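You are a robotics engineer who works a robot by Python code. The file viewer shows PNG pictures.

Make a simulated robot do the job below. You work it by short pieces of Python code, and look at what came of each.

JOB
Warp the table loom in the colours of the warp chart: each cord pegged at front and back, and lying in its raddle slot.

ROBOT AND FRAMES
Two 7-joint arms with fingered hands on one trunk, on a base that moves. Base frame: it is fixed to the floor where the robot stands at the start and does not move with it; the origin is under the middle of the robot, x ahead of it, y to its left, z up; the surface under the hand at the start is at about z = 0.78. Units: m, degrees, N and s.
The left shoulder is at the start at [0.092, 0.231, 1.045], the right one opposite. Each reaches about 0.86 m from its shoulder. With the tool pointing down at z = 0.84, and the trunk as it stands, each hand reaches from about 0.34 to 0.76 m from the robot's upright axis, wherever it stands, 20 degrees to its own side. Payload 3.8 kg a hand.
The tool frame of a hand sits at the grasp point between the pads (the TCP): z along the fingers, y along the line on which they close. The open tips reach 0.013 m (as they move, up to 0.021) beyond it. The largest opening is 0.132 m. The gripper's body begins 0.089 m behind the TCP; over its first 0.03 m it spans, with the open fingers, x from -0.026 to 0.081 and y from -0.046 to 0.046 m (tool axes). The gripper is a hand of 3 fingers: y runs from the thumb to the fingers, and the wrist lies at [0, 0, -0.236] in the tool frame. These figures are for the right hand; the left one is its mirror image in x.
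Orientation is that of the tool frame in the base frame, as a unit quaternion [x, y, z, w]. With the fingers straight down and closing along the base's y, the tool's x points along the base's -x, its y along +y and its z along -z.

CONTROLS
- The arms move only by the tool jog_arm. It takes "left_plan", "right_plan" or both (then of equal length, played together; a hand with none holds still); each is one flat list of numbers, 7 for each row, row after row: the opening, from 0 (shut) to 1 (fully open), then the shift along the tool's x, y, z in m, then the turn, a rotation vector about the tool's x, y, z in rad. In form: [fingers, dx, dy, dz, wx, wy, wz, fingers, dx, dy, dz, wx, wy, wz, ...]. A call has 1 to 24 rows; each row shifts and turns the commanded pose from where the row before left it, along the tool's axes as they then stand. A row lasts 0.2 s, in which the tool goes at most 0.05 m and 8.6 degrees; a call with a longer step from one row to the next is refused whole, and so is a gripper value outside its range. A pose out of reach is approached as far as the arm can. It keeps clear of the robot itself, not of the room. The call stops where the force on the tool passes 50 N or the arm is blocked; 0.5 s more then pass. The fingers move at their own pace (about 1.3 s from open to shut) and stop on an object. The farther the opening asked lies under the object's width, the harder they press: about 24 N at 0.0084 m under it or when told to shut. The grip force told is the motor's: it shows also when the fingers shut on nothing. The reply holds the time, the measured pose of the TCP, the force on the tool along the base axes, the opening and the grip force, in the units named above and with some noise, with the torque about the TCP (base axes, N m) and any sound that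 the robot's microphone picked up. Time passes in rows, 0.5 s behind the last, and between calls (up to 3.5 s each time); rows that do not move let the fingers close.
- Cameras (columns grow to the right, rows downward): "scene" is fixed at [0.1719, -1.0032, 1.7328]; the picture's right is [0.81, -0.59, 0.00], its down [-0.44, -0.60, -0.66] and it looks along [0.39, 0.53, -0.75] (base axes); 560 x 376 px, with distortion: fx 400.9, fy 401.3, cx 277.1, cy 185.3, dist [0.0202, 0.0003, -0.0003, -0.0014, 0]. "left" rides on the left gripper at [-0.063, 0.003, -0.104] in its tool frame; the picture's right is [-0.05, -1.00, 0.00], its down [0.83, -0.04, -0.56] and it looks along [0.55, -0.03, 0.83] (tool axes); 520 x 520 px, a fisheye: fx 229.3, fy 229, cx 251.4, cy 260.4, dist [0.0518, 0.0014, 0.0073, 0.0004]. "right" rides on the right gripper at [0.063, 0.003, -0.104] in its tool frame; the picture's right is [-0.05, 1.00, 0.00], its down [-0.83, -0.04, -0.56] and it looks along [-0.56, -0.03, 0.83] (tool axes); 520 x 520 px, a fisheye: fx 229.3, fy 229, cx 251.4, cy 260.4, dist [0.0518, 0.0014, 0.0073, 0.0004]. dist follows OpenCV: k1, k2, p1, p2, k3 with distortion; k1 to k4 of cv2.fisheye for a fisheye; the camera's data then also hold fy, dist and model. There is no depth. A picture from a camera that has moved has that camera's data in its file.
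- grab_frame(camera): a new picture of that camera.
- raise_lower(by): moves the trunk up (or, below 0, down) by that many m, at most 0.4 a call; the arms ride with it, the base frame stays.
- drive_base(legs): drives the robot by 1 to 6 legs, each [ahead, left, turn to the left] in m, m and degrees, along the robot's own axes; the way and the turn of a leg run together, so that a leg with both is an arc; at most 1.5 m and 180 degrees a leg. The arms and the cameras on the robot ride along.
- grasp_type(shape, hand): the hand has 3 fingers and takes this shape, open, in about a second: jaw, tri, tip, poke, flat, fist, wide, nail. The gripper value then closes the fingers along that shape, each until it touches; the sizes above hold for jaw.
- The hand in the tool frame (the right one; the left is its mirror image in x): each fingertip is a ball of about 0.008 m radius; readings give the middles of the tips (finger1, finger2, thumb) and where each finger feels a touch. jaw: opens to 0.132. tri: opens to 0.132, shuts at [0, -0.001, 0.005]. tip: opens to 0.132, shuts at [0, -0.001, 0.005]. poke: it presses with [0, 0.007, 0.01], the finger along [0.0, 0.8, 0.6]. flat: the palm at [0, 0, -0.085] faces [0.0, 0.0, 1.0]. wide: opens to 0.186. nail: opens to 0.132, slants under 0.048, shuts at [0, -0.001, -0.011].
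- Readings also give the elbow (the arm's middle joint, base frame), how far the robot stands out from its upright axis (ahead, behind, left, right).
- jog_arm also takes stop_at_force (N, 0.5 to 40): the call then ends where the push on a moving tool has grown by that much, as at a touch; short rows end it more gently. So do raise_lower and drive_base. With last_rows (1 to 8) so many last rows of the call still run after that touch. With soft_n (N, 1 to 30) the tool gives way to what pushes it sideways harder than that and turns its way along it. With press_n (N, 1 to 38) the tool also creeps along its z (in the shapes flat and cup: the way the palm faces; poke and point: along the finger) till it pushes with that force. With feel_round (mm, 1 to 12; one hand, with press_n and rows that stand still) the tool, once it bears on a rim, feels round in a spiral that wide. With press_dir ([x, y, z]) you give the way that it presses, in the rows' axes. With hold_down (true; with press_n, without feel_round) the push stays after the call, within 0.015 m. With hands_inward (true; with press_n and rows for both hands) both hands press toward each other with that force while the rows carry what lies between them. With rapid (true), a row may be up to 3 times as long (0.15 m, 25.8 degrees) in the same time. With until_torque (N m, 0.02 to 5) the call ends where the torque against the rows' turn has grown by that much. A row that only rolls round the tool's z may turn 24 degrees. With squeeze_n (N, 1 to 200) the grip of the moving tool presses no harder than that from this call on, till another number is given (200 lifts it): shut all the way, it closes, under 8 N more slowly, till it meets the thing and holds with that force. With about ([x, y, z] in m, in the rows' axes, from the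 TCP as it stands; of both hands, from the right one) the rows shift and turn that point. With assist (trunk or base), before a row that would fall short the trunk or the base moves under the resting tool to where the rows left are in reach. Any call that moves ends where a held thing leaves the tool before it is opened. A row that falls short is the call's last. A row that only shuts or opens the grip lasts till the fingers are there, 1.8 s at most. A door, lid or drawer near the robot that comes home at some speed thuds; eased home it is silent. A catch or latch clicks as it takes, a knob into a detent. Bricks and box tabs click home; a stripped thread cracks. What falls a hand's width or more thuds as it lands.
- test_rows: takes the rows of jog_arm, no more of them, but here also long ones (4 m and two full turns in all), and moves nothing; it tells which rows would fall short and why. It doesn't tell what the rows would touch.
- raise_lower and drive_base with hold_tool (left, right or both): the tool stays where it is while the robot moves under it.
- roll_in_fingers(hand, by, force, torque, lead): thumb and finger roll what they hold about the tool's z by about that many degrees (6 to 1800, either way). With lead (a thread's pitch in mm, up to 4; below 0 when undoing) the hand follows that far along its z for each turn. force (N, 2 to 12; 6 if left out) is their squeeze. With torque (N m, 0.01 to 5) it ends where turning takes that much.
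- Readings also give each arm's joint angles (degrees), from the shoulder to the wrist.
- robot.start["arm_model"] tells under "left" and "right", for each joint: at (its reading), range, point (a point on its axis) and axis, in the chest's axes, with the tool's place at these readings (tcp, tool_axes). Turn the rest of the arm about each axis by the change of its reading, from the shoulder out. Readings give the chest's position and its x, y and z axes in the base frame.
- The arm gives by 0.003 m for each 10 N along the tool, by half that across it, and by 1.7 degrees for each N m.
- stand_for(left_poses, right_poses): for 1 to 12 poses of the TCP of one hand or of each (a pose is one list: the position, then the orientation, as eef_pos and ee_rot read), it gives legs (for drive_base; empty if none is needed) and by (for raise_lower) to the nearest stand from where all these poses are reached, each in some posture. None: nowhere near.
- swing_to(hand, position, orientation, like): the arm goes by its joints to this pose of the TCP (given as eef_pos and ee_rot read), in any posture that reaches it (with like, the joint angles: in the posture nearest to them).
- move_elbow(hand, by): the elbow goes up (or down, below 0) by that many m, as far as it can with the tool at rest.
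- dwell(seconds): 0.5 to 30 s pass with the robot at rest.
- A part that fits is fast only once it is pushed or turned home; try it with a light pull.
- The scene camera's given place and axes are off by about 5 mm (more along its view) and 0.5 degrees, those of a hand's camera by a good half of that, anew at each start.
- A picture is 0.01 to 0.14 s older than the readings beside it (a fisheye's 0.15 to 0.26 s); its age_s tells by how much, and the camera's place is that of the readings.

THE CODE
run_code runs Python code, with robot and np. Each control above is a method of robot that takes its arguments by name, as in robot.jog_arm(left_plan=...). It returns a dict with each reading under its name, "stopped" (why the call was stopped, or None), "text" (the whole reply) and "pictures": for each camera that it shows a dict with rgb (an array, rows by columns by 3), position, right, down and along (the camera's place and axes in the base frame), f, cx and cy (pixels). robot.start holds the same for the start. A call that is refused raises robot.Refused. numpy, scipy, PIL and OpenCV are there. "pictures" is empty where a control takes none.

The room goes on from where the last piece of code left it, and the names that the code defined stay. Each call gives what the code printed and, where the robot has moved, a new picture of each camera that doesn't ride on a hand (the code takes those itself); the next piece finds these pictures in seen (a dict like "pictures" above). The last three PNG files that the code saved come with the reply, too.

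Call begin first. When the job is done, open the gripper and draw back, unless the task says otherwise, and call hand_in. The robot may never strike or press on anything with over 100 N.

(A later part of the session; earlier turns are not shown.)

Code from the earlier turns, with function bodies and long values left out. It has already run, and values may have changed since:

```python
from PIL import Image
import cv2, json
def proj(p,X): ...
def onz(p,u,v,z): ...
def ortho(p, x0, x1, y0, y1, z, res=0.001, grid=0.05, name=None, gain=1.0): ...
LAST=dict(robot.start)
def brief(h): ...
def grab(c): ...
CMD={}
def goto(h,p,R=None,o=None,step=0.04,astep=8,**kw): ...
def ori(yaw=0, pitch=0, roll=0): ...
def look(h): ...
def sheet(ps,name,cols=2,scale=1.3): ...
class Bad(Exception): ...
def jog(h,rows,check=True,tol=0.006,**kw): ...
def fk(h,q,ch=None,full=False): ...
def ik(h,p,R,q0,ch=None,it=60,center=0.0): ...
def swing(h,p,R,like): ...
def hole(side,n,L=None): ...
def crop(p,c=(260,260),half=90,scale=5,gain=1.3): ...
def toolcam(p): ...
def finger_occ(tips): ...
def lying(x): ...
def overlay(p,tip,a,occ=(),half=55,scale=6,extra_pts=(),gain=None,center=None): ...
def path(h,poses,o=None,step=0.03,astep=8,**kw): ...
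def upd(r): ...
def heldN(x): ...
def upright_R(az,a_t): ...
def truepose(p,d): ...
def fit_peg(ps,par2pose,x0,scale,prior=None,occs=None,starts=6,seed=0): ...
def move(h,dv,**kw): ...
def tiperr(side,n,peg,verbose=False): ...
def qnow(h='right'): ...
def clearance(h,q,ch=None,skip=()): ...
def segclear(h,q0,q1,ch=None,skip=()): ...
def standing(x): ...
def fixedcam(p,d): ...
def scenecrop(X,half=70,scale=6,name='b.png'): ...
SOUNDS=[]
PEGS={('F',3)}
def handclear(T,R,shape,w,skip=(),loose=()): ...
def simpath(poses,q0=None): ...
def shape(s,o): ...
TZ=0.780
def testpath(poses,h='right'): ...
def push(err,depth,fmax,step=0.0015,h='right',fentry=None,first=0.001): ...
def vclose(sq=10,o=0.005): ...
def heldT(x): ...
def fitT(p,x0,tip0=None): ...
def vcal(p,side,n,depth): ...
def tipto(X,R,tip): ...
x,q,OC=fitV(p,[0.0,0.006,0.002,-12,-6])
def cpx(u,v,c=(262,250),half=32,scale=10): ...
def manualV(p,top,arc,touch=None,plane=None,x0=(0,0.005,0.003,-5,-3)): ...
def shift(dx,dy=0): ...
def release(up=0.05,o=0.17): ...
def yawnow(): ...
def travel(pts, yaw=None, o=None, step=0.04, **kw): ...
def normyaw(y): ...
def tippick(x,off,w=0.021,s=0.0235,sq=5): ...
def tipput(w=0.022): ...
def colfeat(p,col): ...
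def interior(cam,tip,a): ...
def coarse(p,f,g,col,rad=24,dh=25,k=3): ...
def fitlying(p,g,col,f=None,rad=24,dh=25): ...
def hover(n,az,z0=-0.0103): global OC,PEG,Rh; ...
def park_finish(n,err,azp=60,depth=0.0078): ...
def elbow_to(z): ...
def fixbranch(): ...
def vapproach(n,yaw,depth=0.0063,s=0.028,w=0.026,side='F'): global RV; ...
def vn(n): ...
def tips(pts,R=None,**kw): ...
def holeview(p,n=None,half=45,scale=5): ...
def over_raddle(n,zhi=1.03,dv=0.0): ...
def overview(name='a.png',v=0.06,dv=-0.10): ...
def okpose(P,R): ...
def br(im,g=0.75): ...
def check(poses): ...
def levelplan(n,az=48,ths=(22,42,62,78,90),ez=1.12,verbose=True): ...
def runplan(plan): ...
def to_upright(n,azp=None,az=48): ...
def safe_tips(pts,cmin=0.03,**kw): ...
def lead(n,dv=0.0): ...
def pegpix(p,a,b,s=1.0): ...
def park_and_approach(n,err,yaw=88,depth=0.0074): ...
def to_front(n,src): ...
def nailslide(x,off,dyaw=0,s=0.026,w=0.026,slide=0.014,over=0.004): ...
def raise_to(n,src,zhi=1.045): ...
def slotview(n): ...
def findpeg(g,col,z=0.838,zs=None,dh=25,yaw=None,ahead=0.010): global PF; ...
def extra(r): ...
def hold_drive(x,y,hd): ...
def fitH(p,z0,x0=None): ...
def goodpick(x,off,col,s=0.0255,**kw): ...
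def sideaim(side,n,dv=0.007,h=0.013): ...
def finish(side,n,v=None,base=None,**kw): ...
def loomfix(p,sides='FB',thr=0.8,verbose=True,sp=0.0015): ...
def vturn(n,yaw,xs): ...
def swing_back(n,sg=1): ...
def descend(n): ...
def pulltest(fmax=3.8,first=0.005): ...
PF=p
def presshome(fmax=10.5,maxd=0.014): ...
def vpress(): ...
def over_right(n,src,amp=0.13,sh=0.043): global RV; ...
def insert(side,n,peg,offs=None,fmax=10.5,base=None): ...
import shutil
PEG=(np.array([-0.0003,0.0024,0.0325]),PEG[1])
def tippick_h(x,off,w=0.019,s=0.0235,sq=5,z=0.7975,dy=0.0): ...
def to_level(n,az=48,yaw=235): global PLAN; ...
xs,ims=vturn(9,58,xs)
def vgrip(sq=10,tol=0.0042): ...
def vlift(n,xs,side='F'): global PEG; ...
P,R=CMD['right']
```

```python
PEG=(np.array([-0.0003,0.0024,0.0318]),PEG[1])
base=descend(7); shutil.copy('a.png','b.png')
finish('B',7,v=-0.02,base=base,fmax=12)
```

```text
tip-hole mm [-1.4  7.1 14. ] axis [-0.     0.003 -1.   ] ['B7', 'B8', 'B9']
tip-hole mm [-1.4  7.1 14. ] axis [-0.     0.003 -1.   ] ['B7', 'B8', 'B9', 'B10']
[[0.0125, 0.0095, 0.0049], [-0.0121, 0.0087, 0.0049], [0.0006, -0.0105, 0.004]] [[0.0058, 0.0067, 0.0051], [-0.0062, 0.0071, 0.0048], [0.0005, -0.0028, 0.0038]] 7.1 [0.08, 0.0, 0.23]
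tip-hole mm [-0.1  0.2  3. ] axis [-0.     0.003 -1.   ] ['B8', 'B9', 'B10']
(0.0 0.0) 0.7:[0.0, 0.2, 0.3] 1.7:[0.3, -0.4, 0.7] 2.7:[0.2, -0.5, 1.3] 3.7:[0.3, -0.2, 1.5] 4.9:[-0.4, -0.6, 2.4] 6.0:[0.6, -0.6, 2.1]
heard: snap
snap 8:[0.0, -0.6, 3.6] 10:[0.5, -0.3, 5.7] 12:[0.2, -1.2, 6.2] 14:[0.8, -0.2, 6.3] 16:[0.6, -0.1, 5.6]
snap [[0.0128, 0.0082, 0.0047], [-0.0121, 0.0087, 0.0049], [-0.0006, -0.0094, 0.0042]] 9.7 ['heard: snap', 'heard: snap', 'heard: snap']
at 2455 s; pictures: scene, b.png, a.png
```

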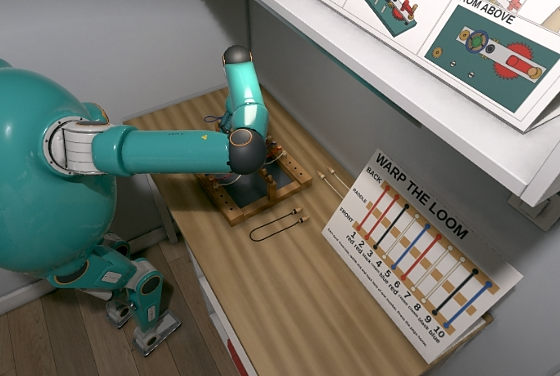

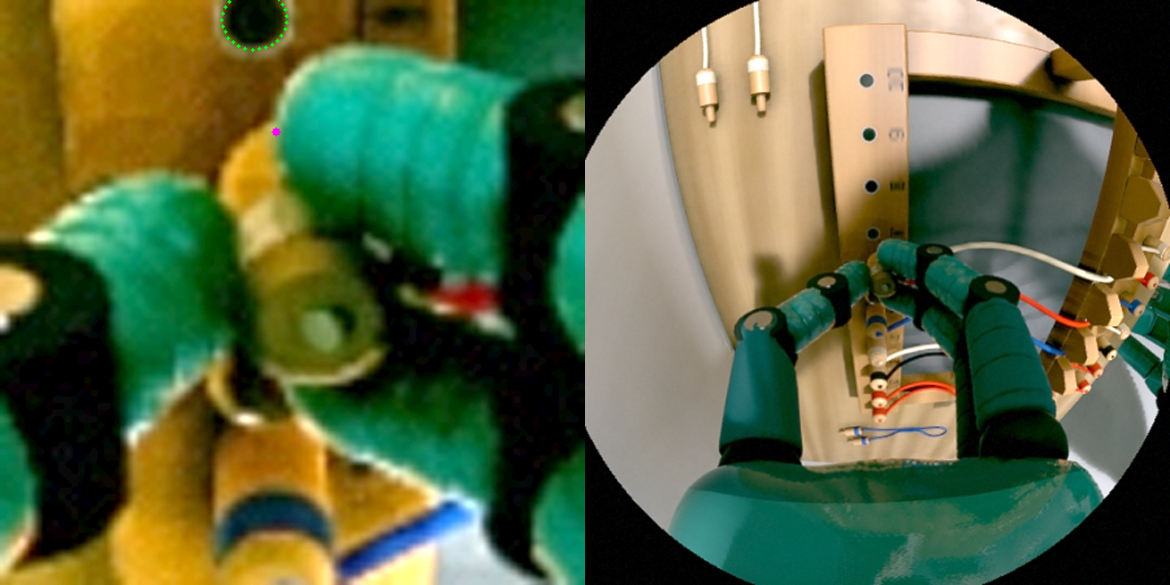

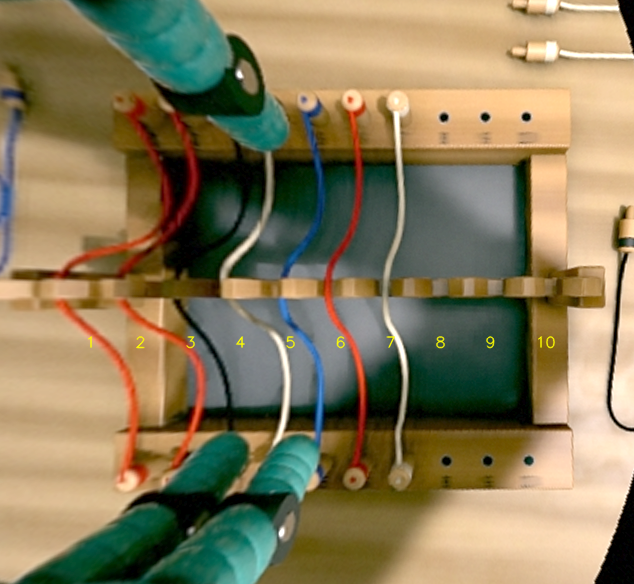

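```python
travel([[0.62,-0.36,0.98],[0.63,-0.46,0.95]],0,o=0.16); shape('tip',0.16); elbow_to(1.19)
x,off,im=findpeg([0.653,-0.472,-5],'black',dh=12,ahead=0.0); ims=[im]
tip,a=lying(x); T=tip-0.0235*a; T[2]=TZ+0.013; c=handclear(T,ori(x[2]),'tip',0.020,loose=[([0.657,-0.433],-5)]); print(c,clearance('right',qnow(),skip=('tip',))); assert c[0]>-1.5
tippick(x,off,w=0.020)
P=CMD['right'][0]; path('right',[(np.array([0.615,-0.50,P[2]]),ori(-10)),(np.array([0.575,-0.58,P[2]]),ori(-25)),(np.array([0.565,-0.66,P[2]]),ori(-45))],step=0.015); print(LAST['right_fingertips'],LAST.get('right_touch')); brief('right')
tipput()
travel([[0.58,-0.58,0.87],[0.64,-0.45,0.87]],-5)
x,off,im=findpeg([0.657,-0.433,-5],'black',dh=20,ahead=0.0); ims.append(im)
tip,a=lying(x); T=tip-0.0235*a; T[2]=TZ+0.013; c=handclear(T,ori(x[2]),'tip',0.020); print(c,clearance('right',qnow(),skip=('tip',)))
sheet(ims+[cv2.resize(br(PF['rgb']),(450,450))],'a.png',cols=3,scale=0.9)
```

```text
peg [ 0.6505 -0.4698 -7.3626] score 1.55 1.70
(0.9, 'loose0') (0.036, 'raddle/knuckle')
touch at 0.7943
[[0.0121, 0.0125, 0.0055], [-0.0121, 0.0133, 0.0042], [0.0006, -0.013, 0.0043]] [[0.0118, 0.0068, 0.0059], [-0.0106, 0.0077, 0.006], [-0.0001, -0.007, 0.006]] 5.3
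[[0.0121, 0.0125, 0.0055], [-0.0121, 0.0133, 0.0042], [0.0006, -0.013, 0.0043]] [[0.0114, 0.0065, 0.0058], [-0.0108, 0.0069, 0.006], [0.0001, -0.0071, 0.0058]]
right p [ 0.563  -0.6593  0.802 ] z [-0.01  -0.004 -1.   ] y [ 0.707  0.707 -0.01 ] F [-0.1, 1.0, 0.7] w 0.0093 g 5.1 q [-11.4, 95.1, -2.9, 71.1, -73.6, 64.3, 124.6] elb [0.3037, -0.5807, 1.1641]
peg [ 0.6577 -0.4329 -7.1325] score 1.52 1.80
(9.8, 'rail') (0.022, 'raddle/knuckle')
at 2478 s; pictures: scene, a.png
```

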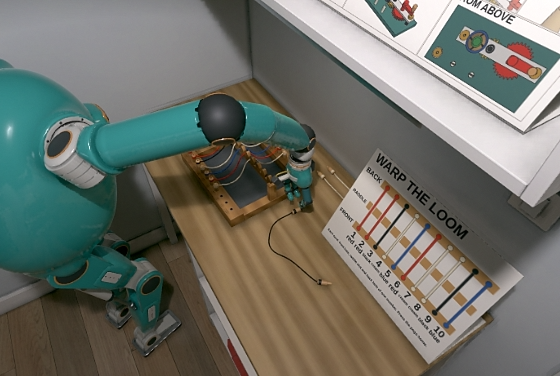

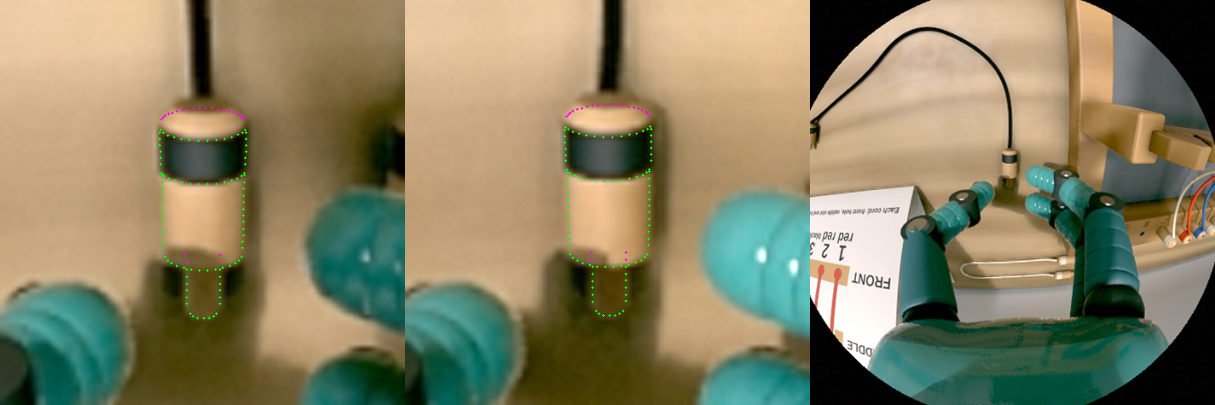

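```python
brief('right')
tippick(x,off,w=0.020)
P=CMD['right'][0]; path('right',[(np.array([0.63,-0.47,P[2]]),ori(-10)),(np.array([0.57,-0.53,P[2]]),ori(-20)),(np.array([0.51,-0.555,P[2]]),ori(-35))],step=0.015); print(LAST['right_fingertips'],LAST.get('right_touch')); brief('right')
tipput()
route=[(np.array([0.56,-0.50,0.90]),ori(20)),(np.array([0.68,-0.42,0.95]),ori(88)),(np.array([0.78,-0.37,0.92]),ori(88)),(np.array([0.80,-0.365,0.85]),ori(88))]
check(route)
```

```text
right p [ 0.6567 -0.4334  0.8386] z [-0.002  0.    -1.   ] y [ 0.092  0.996 -0.   ] F [0.1, 0.3, -0.4] w 0.0217 g 0.0 q [-50.5, 134.2, 25.4, 85.8, -49.9, 46.5, 109.5] elb [0.4295, -0.4668, 1.2668]
touch at 0.7944
[[0.0129, 0.0129, 0.0054], [-0.0121, 0.0124, 0.0059], [-0.0006, -0.0141, 0.0042]] [[0.0125, 0.0058, 0.0056], [-0.0102, 0.0057, 0.0056], [0.0009, -0.0073, 0.0049]] 5.1
[[0.0129, 0.0129, 0.0054], [-0.0121, 0.0124, 0.0059], [-0.0006, -0.0141, 0.0042]] [[0.012, 0.006, 0.0068], [-0.0107, 0.0064, 0.0057], [-0.0003, -0.0066, 0.0057]]
right p [ 0.5078 -0.5565  0.8006] z [-0.003 -0.001 -1.   ] y [ 0.579  0.815 -0.003] F [0.4, -0.7, -0.3] w 0.0089 g 5.1 q [-44.4, 91.6, 29.2, 102.2, -87.2, 59.8, 140.2] elb [0.2508, -0.591, 1.1862]
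every row is in reach
[ 0.56 -0.5   0.9 ] [-42.  97.  45. 104. -82.  76.  92.] 0.0 (0.085, 'raddle/knuckle')
[ 0.68 -0.42  0.95] [-44. 128.  40.  82. -59.  69.  21.] 0.0 (0.061, 'shelf/upper')
[ 0.78 -0.37  0.92] [-66. 147.  54.  46. -46.  73.  10.] 0.0407 (0.035, 'bwall/knuckle')
[ 0.8   -0.365  0.85 ] [-66. 147.  40.  38. -27.  65.   2.] 0.1431 (-0.002, 'chart/cam')
at 2491 s; pictures: scene
```

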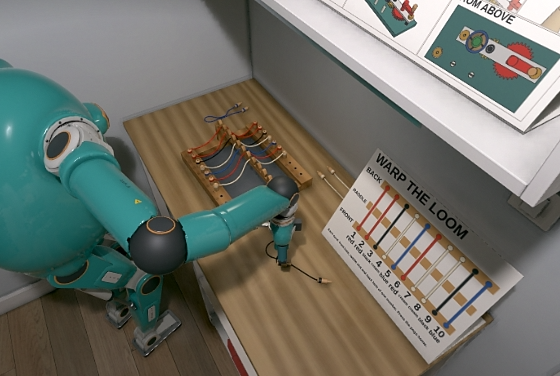

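```python
travel([[0.52,-0.53,0.95],[0.54,-0.44,0.98]],40)
q0=qnow(); print(q0)
best=None
for g in ([75,98,-65,110,-85,80,100],[50,110,-50,110,-75,70,90],[30,110,-30,110,-75,70,90]):
    q1,e=ik('right',CMD['right'][0],CMD['right'][1],g,center=0.3); c=segclear('right',q0,q1)
    dev=max(np.linalg.norm(fk('right',q0+s*(q1-q0))[0]-CMD['right'][0]) for s in np.linspace(0,1,9)); print(q1.round(),round(e,4),c,round(dev,3))
```

```text
[-38.8  95.4  58.9 114.3 -79.2  90.8  84.3]
[ 66. 126. -61. 119. -67.  72.  77.] 0.0001 (0.051, 'raddle/tip') 0.072
[ 63. 127. -59. 119. -66.  71.  77.] 0.0001 (0.051, 'raddle/tip') 0.073
[ 62. 127. -58. 119. -66.  70.  77.] 0.0001 (0.051, 'raddle/tip') 0.073
at 2494 s; pictures: scene
```

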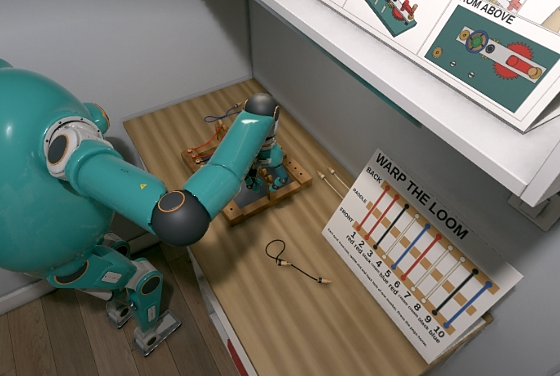

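```python
q1,e=ik('right',CMD['right'][0],CMD['right'][1],[75,98,-65,110,-85,80,100],center=0.3)
swing('right',CMD['right'][0],CMD['right'][1],q1); brief('right'); print(clearance('right',qnow()))
route=[(np.array([0.68,-0.38,0.97]),ori(88)),(np.array([0.78,-0.37,0.92]),ori(88)),(np.array([0.80,-0.365,0.85]),ori(88)),(np.array([0.808,-0.375,0.793]),ori(88))]
check(route)
print(handclear(route[-1][0],ori(88),'tip',0.02,loose=[([0.85,-0.37],88)]))
```

```text
right p [ 0.5401 -0.4398  0.9807] z [-0.001  0.004 -1.   ] y [-0.643  0.766  0.004] F [0.0, -0.5, -0.3] w 0.0216 g 0.1 q [62.2, 126.7, -58.1, 118.9, -65.9, 70.7, 76.7] elb [0.274, -0.5446, 1.2998]
(0.084, 'shelf/fore')
every row is in reach
[ 0.68 -0.38  0.97] [ 68.  92. -46.  93. -83.  93.  36.] 0.0 (0.076, 'raddle/tip')
[ 0.78 -0.37  0.92] [ 77.  72. -50.  62. -95.  94.  23.] 0.0 (0.038, 'bwall/knuckle')
[ 0.8   -0.365  0.85 ] [ 75.  64. -52.  52. -98.  87.  19.] 0.0 (0.018, 'bwall/knuckle')
[ 0.808 -0.375  0.793] [ 73.  58. -53.  40. -99.  81.  12.] 0.0 (-0.003, 'frame/knuckle')
(2.3, 'bbeam')
at 2498 s; pictures: scene
```

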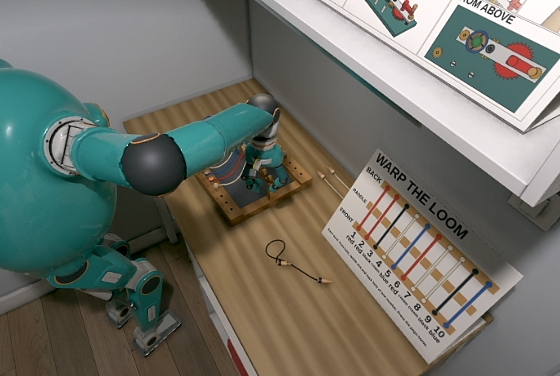

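```python
path('right',route[:3],step=0.03)
x,off,im=findpeg([0.808,-0.37,88],'cream',z=0.845,dh=12,ahead=0.0)
tip,a=lying(x); T=tip-0.0235*a; T[2]=TZ+0.013; print(handclear(T,ori(x[2]),'tip',0.020,loose=[([0.85,-0.37],88)]),clearance('right',qnow(),skip=('tip','knuckle')))
Image.fromarray(im).save('b.png')
Image.fromarray(br(ortho(PF,0.70,0.93,-0.57,-0.30,TZ+0.004,res=0.0004))).save('a.png')
```

```text
peg [ 0.808  -0.364  86.6147] score 1.27 1.63
(1.8, 'bbeam') (0.026, 'bwall/fore')
at 2503 s; pictures: scene, b.png, a.png
```

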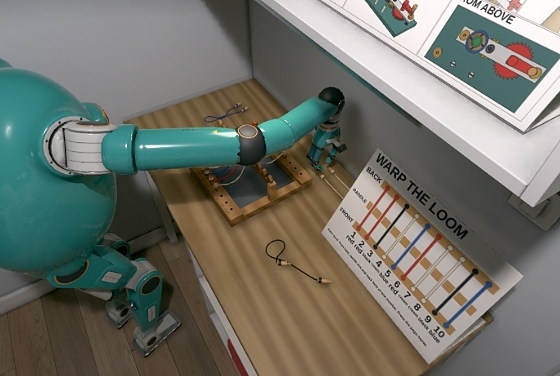

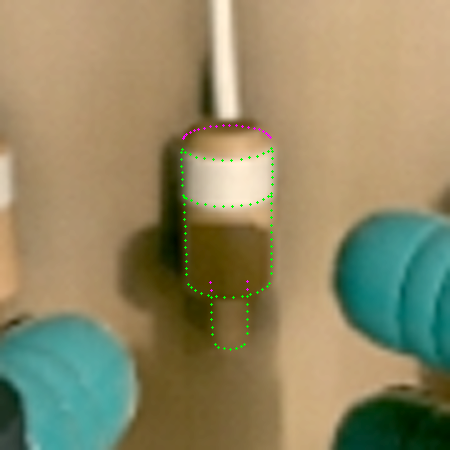

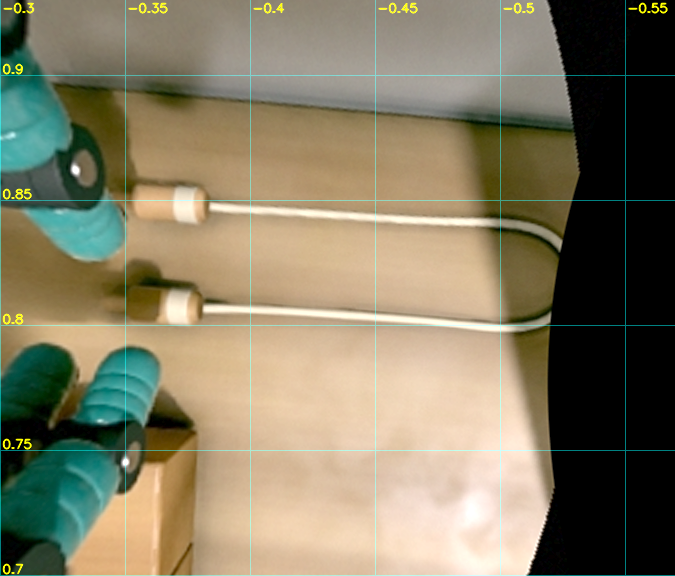

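```python
s=grab('scene'); print([onz(s,*uv,TZ+0.003).round(3) for uv in ((277,240),(267,249),(283,246),(284,263),(325,283))])
tippick(x,off+[0.0007,0,0],w=0.019)
P=CMD['right'][0]; route=[(np.array([0.805,-0.42,P[2]]),ori(92)),(np.array([0.78,-0.443,P[2]]),ori(130)),(np.array([0.75,-0.452,P[2]]),ori(170)),(np.array([0.70,-0.457,P[2]]),ori(180))]
print([handclear(P_,R_,'tip',0.013) for P_,R_ in route])
path('right',route,step=0.012,astep=6); print(LAST['right_fingertips'],LAST.get('right_touch')); brief('right')
tipput()
goto('right',[0.66,-0.455,0.93]); shape('nail',0.18)
x,off,im=findpeg([0.696,-0.457,180],'cream',z=0.83,dh=20,ahead=0.004)
tip,a=lying(x); T=tip-0.026*a; T[2]=TZ-0.002; print(handclear(T,ori(x[2]),'nail',0.024),clearance('right',qnow(),skip=('tip',))); brief('right')
sheet([im,cv2.resize(br(PF['rgb']),(450,450))],'a.png')
```

```text
[array([ 0.546, -0.492,  0.783]), array([ 0.506, -0.499,  0.783]), array([ 0.547, -0.518,  0.783]), array([ 0.517, -0.563,  0.783]), array([ 0.568, -0.673,  0.783])]
touch at 0.7951
[[0.012, 0.013, 0.0047], [-0.0121, 0.0124, 0.0052], [0.0002, -0.0139, 0.0049]] [[0.0119, 0.0075, 0.0059], [-0.0102, 0.0048, 0.0062], [0.0003, -0.0068, 0.0058]] 5.0
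[(17.3, 'bwall'), (24.4, 'chart'), (23.5, 'bbeam'), (26.9, 'chart')]
[[0.012, 0.013, 0.0047], [-0.0121, 0.0124, 0.0052], [0.0002, -0.0139, 0.0049]] [[0.0117, 0.0062, 0.0075], [-0.0111, 0.0067, 0.0058], [0.0004, -0.007, 0.0053]]
right p [ 0.6991 -0.4555  0.8002] z [ 0.002  0.004 -1.   ] y [ 0.004 -1.    -0.004] F [0.0, -0.1, 0.0] w 0.0105 g 5.5 q [54.1, 84.8, -53.7, 76.6, -87.1, 71.6, -70.9] elb [0.4226, -0.5214, 1.1262]
peg [  0.6967  -0.4563 177.4374] score 1.22 1.53
(9.2, 'bbeam') (0.011, 'chart/knuckle')
right p [ 0.6925 -0.4578  0.8313] z [-0.     0.006 -1.   ] y [ 0.002 -1.    -0.006] F [0.4, -0.9, 0.0] w 0.0239 g 0.1 q [53.2, 88.2, -50.1, 80.1, -86.0, 74.7, -70.0] elb [0.4095, -0.5283, 1.1453]
at 2525 s; pictures: scene, a.png
```

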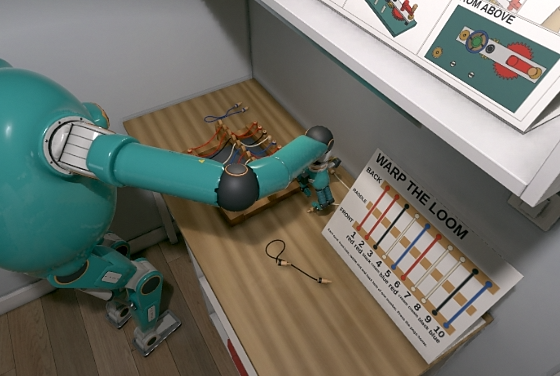

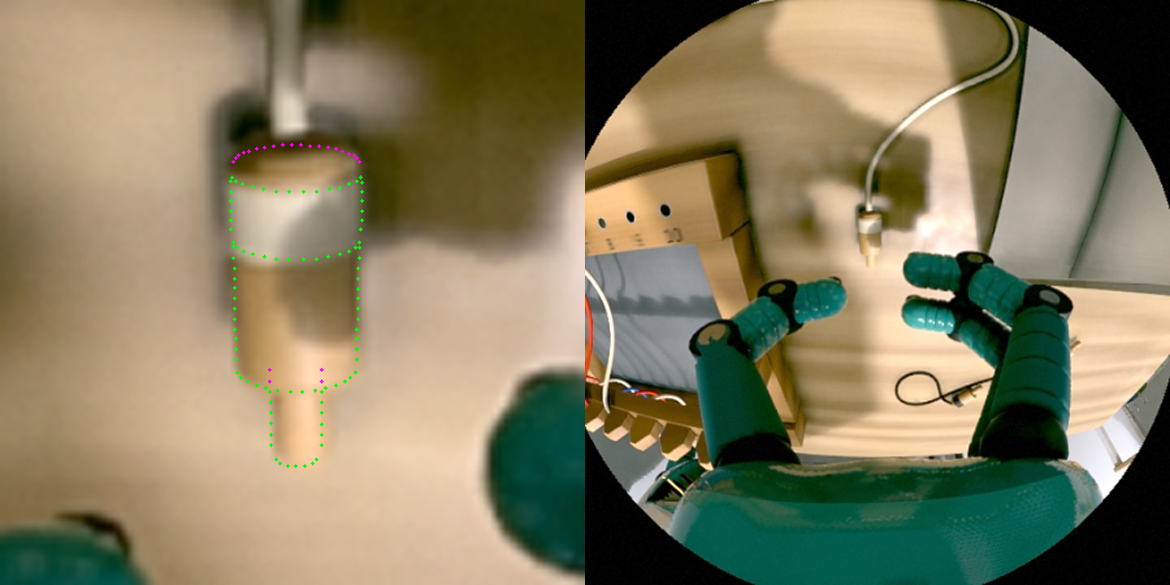

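```python
ims0=goodpick(x,off,'cream')
def safe_path(poses,cmin=0.02,**kw):
    for P,R in poses:
        q,e=ik('right',np.array(P,float),R,qnow(),center=0.0); c=clearance('right',q,skip=('tip','knuckle'))
        if c[0]<cmin and e<0.005: raise Bad('clearance %s at %s'%(c,P))
        path('right',[(np.array(P,float),R)],**kw); c=clearance('right',qnow(),skip=('tip','knuckle')); print(qnow().round(),c)
        if c[0]<cmin: raise Bad('near')
safe_path([([0.70,-0.455,0.95],ori(180)),([0.69,-0.465,1.055],ori(185)),([0.57,-0.47,1.055],ori(195))],step=0.018)
shift(-0.043)
safe_path([([0.46,-0.465,1.055],ori(210)),([0.45,-0.42,0.97],ori(225)),([0.445,-0.31,0.90],ori(235))],step=0.018)
s=grab('scene'); scenecrop([0.56,-0.45,0.8],half=60,scale=7); print(LAST['right_width'])
```

```text
touch at 0.7776 [[0.0119, 0.0178, -0.0031], None, None]
[[0.0111, 0.0128, -0.0112], [-0.0122, 0.0115, -0.0115], [-0.0003, -0.0152, -0.0134]] [[0.0106, 0.0084, -0.008], [-0.0105, 0.0095, -0.0066], [0.0006, -0.0083, -0.0118]] 5.9
[[0.0111, 0.0128, -0.0112], [-0.0122, 0.0115, -0.0115], [0.0004, -0.0155, -0.0122]] [[0.0091, 0.0063, -0.0098], [-0.0116, 0.0068, -0.0097], [-0.0002, -0.0076, -0.0126]] 5.7 0.0103
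in hand [ -0.4  -0.3 -10.3] [-2.5 -0.7] score 1.25
[ 63.  93. -45.  80. -84.  90. -70.] (0.063, 'chart/palm')
[ 74.  95. -41.  76. -84. 105. -77.] (0.058, 'shelf/fore')
[ 64. 124. -50. 105. -63.  85. -85.] (0.054, 'shelf/fore')
base [0.0706, -0.0459, 14.7] (0.078, 'lwall/knuckle')
[  67.  138.  -57.  118.  -57.   79. -102.] (0.049, 'shelf/fore')
[  64.  133.  -62.  131.  -67.   65. -104.] (0.11, 'shelf/fore')
[ 59. 110. -54. 140. -87.  69. -80.] (0.127, 'shelf/upper')
0.0097
at 2547 s; pictures: scene, b.png
```

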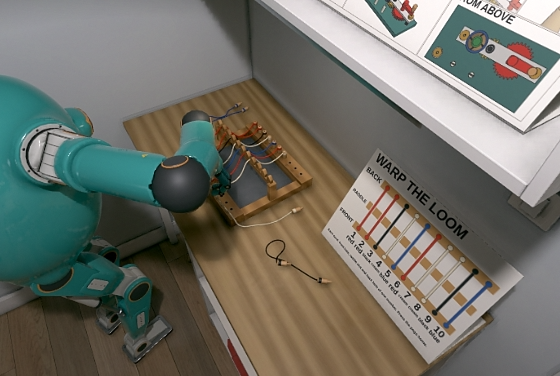

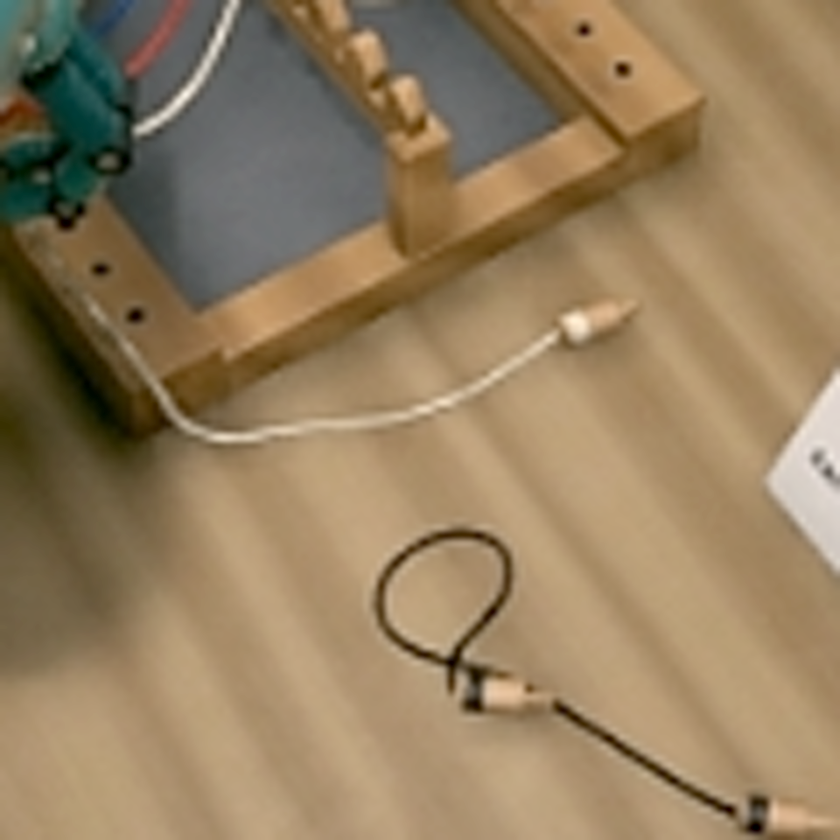

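```python
to_level(8)
err,ims=hover(8,48); sheet(ims0+ims,'a.png',cols=2,scale=1.1); print(LAST['right_width'])
```

```text
ez 1.12 [[46.0, 115.0, -52.0, 140.0, -96.0, 38.0, -80.0], [28.0, 124.0, -56.0, 139.0, -103.0, -4.0, -85.0], [5.0, 118.0, -48.0, 129.0, -114.0, -36.0, -88.0], [-16.0, 105.0, -32.0, 123.0, -116.0, -48.0, -93.0], [-19.0, 87.0, -27.0, 120.0, -119.0, -49.0, -98.0]]
right p [ 0.4886 -0.2752  0.8825] z [0.672 0.741 0.002] y [ 0.741 -0.672 -0.001] F [0.6, -1.2, -1.1] w 0.0091 g 3.7 q [-18.6, 86.6, -27.1, 120.0, -119.1, -49.5, -98.6] elb [0.2145, -0.5912, 1.1192]
in hand [  0.6  -1.2 -10.3] [-1.4 -0.9] score 1.33
clear (-1.7, 'fbeam')
tip-hole mm [-1.5  2.4  4.3] axis [-0.005 -0.004 -1.   ] ['F9', 'F8']
tip-hole mm [-1.  -0.3  4.3] axis [-0.004 -0.002 -1.   ] ['F8', 'F9']
tip-hole mm [0.9 0.2 2.1] axis [-0.003 -0.001 -1.   ] ['F8', 'F9']
0.0091
at 2561 s; pictures: scene, a.png
```

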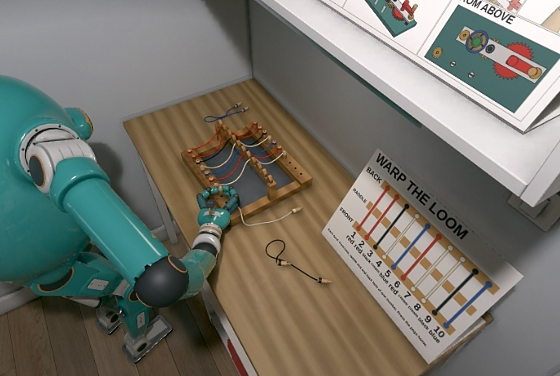

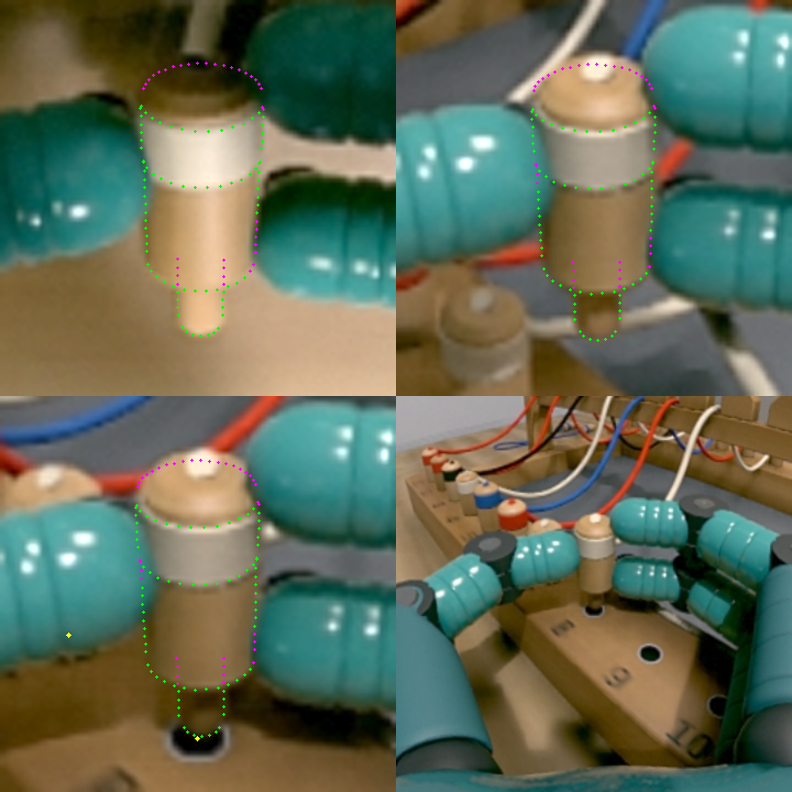

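```python
xs=park_and_approach(8,err,yaw=88,depth=0.0069)
```

```text
not entered | 1.0:[0.1, 0.0, 0.6] 2.3:[0.3, -0.5, 1.4] 3.6:[-0.2, -0.1, 2.9]
Traceback (most recent call last):
  File "code242", line 1, in <module>
    xs=park_and_approach(8,err,yaw=88,depth=0.0069)
  File "code147", line 2, in park_and_approach
    ims=park_finish(n,err,56,depth=depth); fixbranch()
  File "code94", line 7, in park_finish
    sheet(ims,'c.png',cols=1,scale=1.5); raise Bad('park: '+res)
                                         ^^^^^^^^^^^^^^^^^^^^^^^
Bad: park: not entered
at 2567 s; pictures: scene, c.png
```

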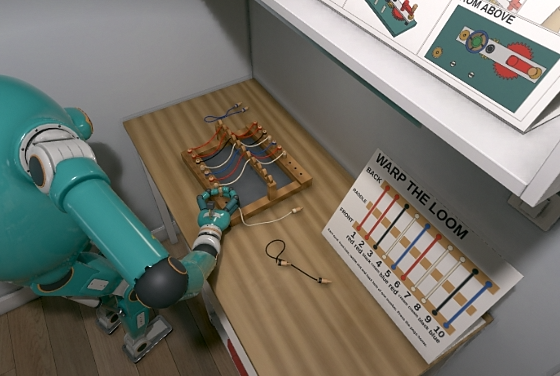

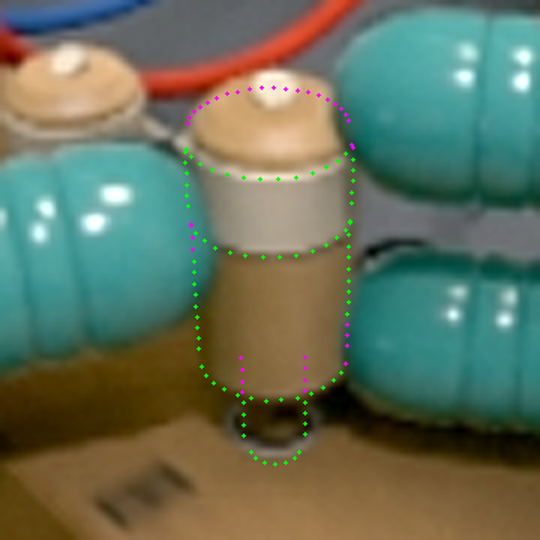

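```python
log=[]
for k in range(3):
    move('right',[0,0,-0.0012],stop_at_force=4); upd(robot.dwell(seconds=0.5)); log.append(LAST['right_mean force'])
    if log[-1][2]>5: break
print(log,LAST.get('right_touch'))
e,p1=tiperr('F',8,PEG); Image.fromarray(overlay(toolcam(p1),*PEG,OC,half=45,scale=6)).save('a.png')
```

```text
[[-0.65, -1.06, 4.47], [-0.98, -1.3, 5.2]] [[0.0086, 0.006, -0.01], [-0.0104, 0.0055, -0.0093], [-0.0004, -0.0079, -0.0106]]
tip-hole mm [ 0.4  0.2 -4.7] axis [-0.001 -0.01  -1.   ] ['F9']
at 2574 s; pictures: scene, a.png
```

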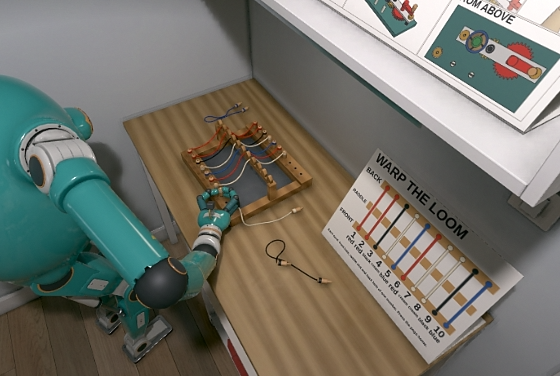

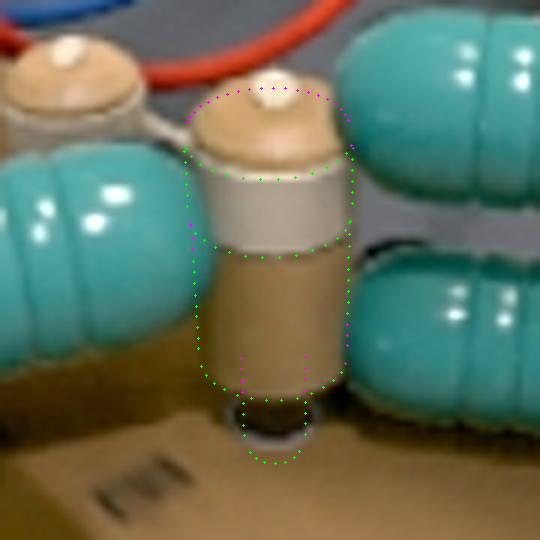

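```python
move('right',[0,0,0.001])
P,R=CMD['right']; tipB=P+R.apply(PEG[0])+[0,0,0.004]
R2=upright_R(48,heldN([0,0,0,-4.4,0.5])[1]); dR=R2*R.inv(); print(np.degrees(dR.as_rotvec()).round(1))
goto('right',tipB+dR.apply(P-tipB),R2,astep=1.5)
log=[]
for k in range(3):
    move('right',[0,0,-0.0011],stop_at_force=4); upd(robot.dwell(seconds=0.5)); log.append(LAST['right_mean force'])
    if log[-1][2]>4.8: break
print(log,LAST.get('right_touch'))
e,p1=tiperr('F',8,PEG); Image.fromarray(overlay(toolcam(p1),*PEG,OC,half=45,scale=6)).save('a.png')
```

```text
[-3.1 -1.3 -0. ]
[[-0.18, 0.12, 2.41], [-0.67, -0.41, 4.64], [-0.79, -1.77, 6.87]] [[0.0089, 0.0053, -0.0098], [-0.0114, 0.0042, -0.01], [0.0007, -0.0081, -0.0117]]
tip-hole mm [ 0.4 -0.1 -6.4] axis [ 0.028 -0.053 -0.998] ['F9']
at 2582 s; pictures: scene, a.png
```

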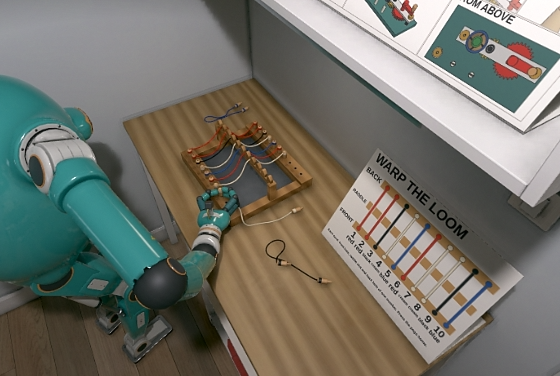

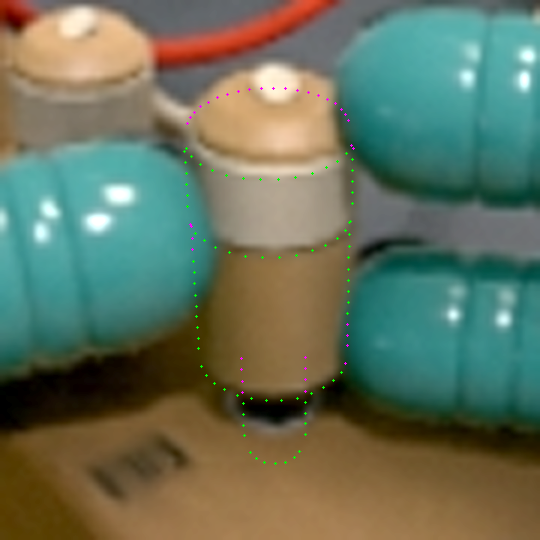

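```python
move('right',[0,0,0.0015]); jog('right',[[0.16,0,0,0,0,0,0]]*3)
move('right',[0,0,0.04],step=0.010); p3=look('right'); ims=[cv2.resize(crop(p3,(255,300),120,1,1.2),(360,360),interpolation=cv2.INTER_CUBIC)]
PEGS.add(('F',8)); to_upright(8); fixbranch()
xs,im0=vapproach(8,88,depth=0.0055); p=look('right')
sheet(ims+[im0,cv2.resize(br(crop(p,(260,250),60,3,1.0)),(360,360))],'a.png',cols=3,scale=1.1)
```

```text
right p [ 0.4882 -0.2747  0.8839] z [-0.002  0.004 -1.   ] y [ 0.818 -0.575 -0.004] F [-0.5, 0.3, -0.3] w 0.0215 g 0.0 q [60.0, 94.8, -52.0, 131.5, -91.1, 77.2, -76.0] elb [0.3564, -0.5355, 1.1902]
clear (10.4, 'pegF7') standing: depth 5.0 tilt [-1.8 -2.3] score 1.20 3
off centre mm [ 1.   0.1 -0.1]
at 2607 s; pictures: scene, a.png
```

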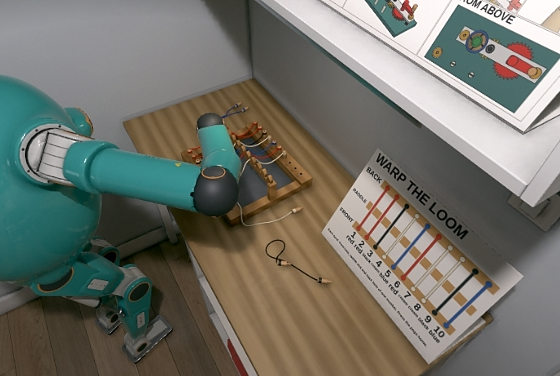

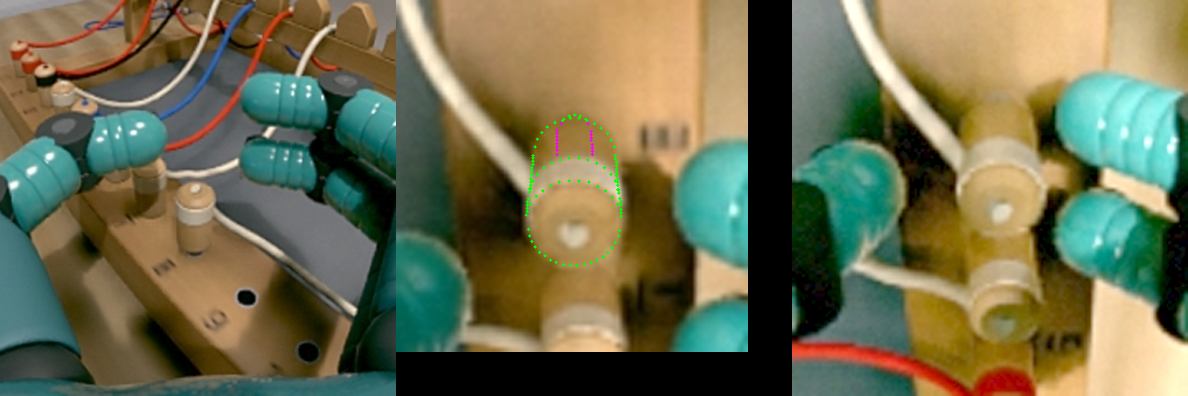

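```python
def vpress():
    p2=vgrip(11,0.005)
    res=presshome(fmax=12,maxd=0.016); p=look('right'); print(LAST['right_fingertips'],LAST['right_grip_force'])
    ims=[cv2.resize(br(crop(q,(260,250),60,3,1.0)),(360,360)) for q in (p2,p)]
    if res!='snap': sheet(ims,'a.png',scale=1.3); raise Bad(res)
    move('right',[0,0,0.002],tol=0.01); release(0.04); print(LAST.get('right_touch')); return ims
ims=vpress()
s=grab('scene'); g=onz(s,297,210,TZ+0.0065); print(g)
travel([[0.52,-0.40,0.95],[0.62,-0.45,0.94]],5); shape('nail',0.18); elbow_to(1.19)
x,off,im=findpeg([g[0]-0.005,g[1]+0.003,5],'cream',z=0.84,dh=25,ahead=0.004)
tip,a=lying(x); T=tip-0.026*a; T[2]=TZ-0.002; print([handclear(T,ori(x[2]+d),'nail',0.024) for d in (-10,0,10)],clearance('right',qnow(),skip=('tip',))); brief('right')
sheet([im,cv2.resize(br(PF['rgb']),(450,450))],'a.png')
```

```text
[[0.012, 0.012, 0.006], [-0.0125, 0.0003, 0.0038], [0.0009, -0.0099, 0.0032]] [[0.0067, 0.0074, 0.0063], [-0.0047, 0.0022, 0.0018], [0.0001, -0.0033, 0.0022]] 7.2 0.0017 [-0.09, -0.3, 0.13]
[[0.0125, 0.0023, 0.004], [-0.0126, 0.0122, 0.0055], [0.0003, -0.009, 0.0041]] [[0.0055, 0.0044, 0.0019], [-0.0073, 0.0084, 0.006], [-0.0005, -0.0021, 0.0041]] 7.9 0.0 [0.04, 0.78, 0.37]
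[[0.0113, 0.0115, 0.0051], [-0.0121, 0.0085, 0.0057], [-0.0008, -0.0083, 0.0045]] [[0.0067, 0.0088, 0.0048], [-0.0061, 0.0071, 0.0047], [0.0009, -0.0017, 0.0031]] 7.9 0.0026 [0.66, 0.59, 0.03]
force 2:[1.6, 0.2, 2.5] 4:[1.5, -0.6, 6.3] 6:[1.6, -0.5, 9.8] 8:[2.3, -1.0, 11.5] 10:[2.2, -1.0, 12.2]
[[0.0121, 0.0123, 0.0055], [-0.0125, 0.0038, 0.0031], [0.0003, -0.007, 0.0015]] 11.3
Traceback (most recent call last):
  File "code246", line 7, in <module>
    ims=vpress()
  File "code246", line 5, in vpress
    if res!='snap': sheet(ims,'a.png',scale=1.3); raise Bad(res)
                                                  ^^^^^^^^^^^^^^
Bad: force
at 2627 s; pictures: scene, a.png
```

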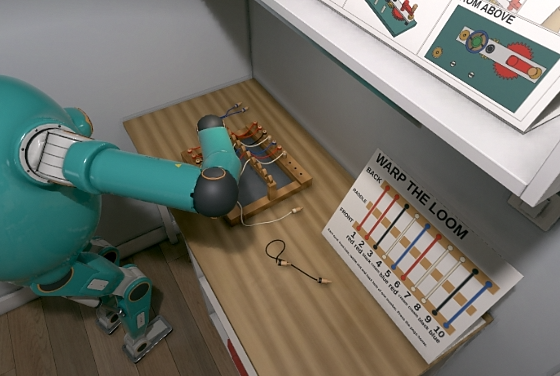

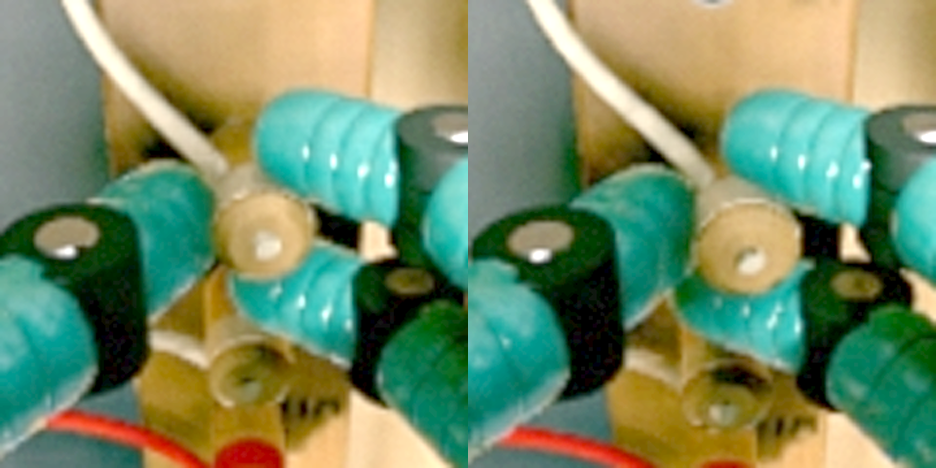

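```python
move('right',[0,0,0.005],tol=0.01); jog('right',[[0.2,0,0,0,0,0,0]]*3); print(LAST.get('right_touch'))
move('right',[0,0,0.03],step=0.01)
p=look('right'); d,D=loomfix(p); pc=fixedcam(p,d); t_,R_=truepose(p,d); oc=[(t_+R_.apply(c_),r_) for c_,r_ in finger_occ(p['tips'])]; H=hole('F',8)
for d0 in (0.005,0.007,0.009,0.011):
    xx,sc_=fit_peg([pc],standing,[H[0],H[1],d0,0,0],[0.0002,0.0002,0.0005,2,2],occs=[oc],prior=lambda x:0.05*(((x[0]-H[0])**2+(x[1]-H[1])**2)/0.0004**2)+0.01*(x[3]**2+x[4]**2)/9); print(d0,(xx[2]*1000).round(1),xx[3:].round(1),round(sc_,2))
c=proj(pc,H+[0,0,0.012]); Image.fromarray(br(crop(p,c,45,9,1.0))).save('a.png')
```

```text
None
holes ['F9', 'F10', 'B8'] d mm [-2.9  0.8 -0.1] deg [ 0.    0.01 -0.47] rms px 0.15
0.005 6.1 [1.1 4.7] 1.22
0.007 7.4 [1.  2.5] 1.22
0.009 7.7 [1.  2.2] 1.22
0.011 6.1 [1.3 4.7] 1.22
at 2630 s; pictures: scene, a.png
```

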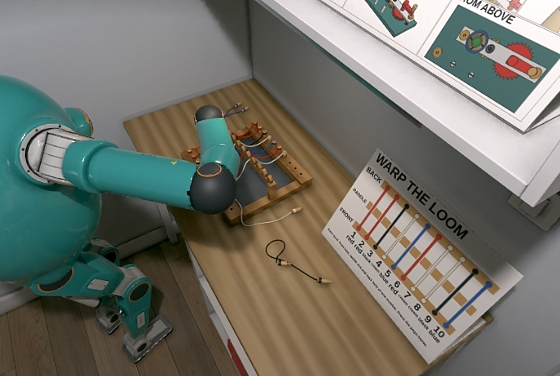

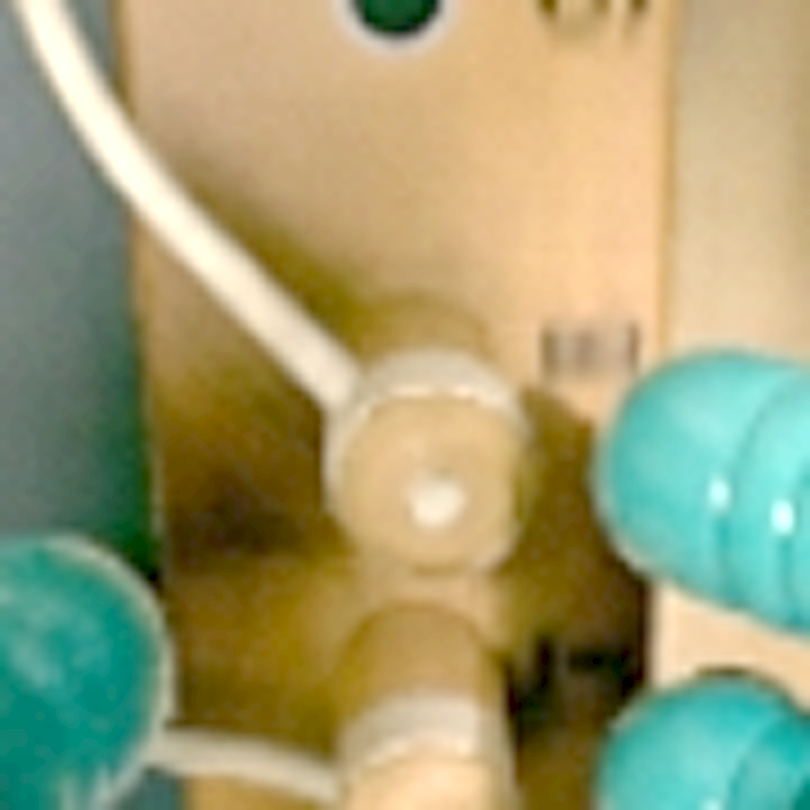

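```python
def presshome(fmax=12,maxd=0.016,step=0.0015):
    P0=CMD['right'][0].copy(); n0=len(SOUNDS); log=[]; res='limit'; lat=np.zeros(3)
    for dep in np.arange(step,maxd+1e-4,step):
        goto('right',P0+lat-[0,0,dep],step=0.003,stop_at_force=12,tol=0.012); upd(robot.dwell(seconds=0.6)); F=np.array(LAST['right_mean force']); log.append('%.1f:%s'%(dep*1000,np.round(F,1).tolist()))
        if any('snap' in s for s in SOUNDS[n0:]): res='snap'; break
        if F[2]>fmax: res='force'; break
        if np.hypot(*F[:2])>0.6: lat[:2]=np.clip(lat[:2]+0.0004*F[:2],-0.0025,0.0025)
    print(res,' '.join(log),(lat*1000).round(1)); return res
xs,im0=vapproach(8,88,depth=0.0075)
ims=vpress(); sheet(ims,'b.png')
```

```text
clear (10.4, 'pegF7') standing: depth 7.3 tilt [2.9 4.6] score 1.31 3
off centre mm [0.3 0.8 1. ]
[[0.0124, 0.0098, 0.0062], [-0.0124, 0.0077, 0.005], [-0.0005, -0.0104, 0.0048]] [[0.0074, 0.007, 0.0049], [-0.0061, 0.0063, 0.0053], [-0.0005, -0.0028, 0.004]] 7.8 0.0029 [0.82, 0.39, 0.11]
heard: snap
snap 1.5:[0.7, 0.2, 1.6] 3.0:[0.4, -0.2, 5.0] 4.5:[0.5, -0.6, 6.0] 6.0:[0.1, -0.0, 5.2] 7.5:[0.9, -0.1, 6.2] 9.0:[-0.5, 0.1, 5.2] [ 0.8 -0.2  0. ]
[[0.0124, 0.0098, 0.0062], [-0.0124, 0.0072, 0.0042], [-0.0001, -0.0088, 0.0041]] 11.1
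None
at 2649 s; pictures: scene, b.png
```

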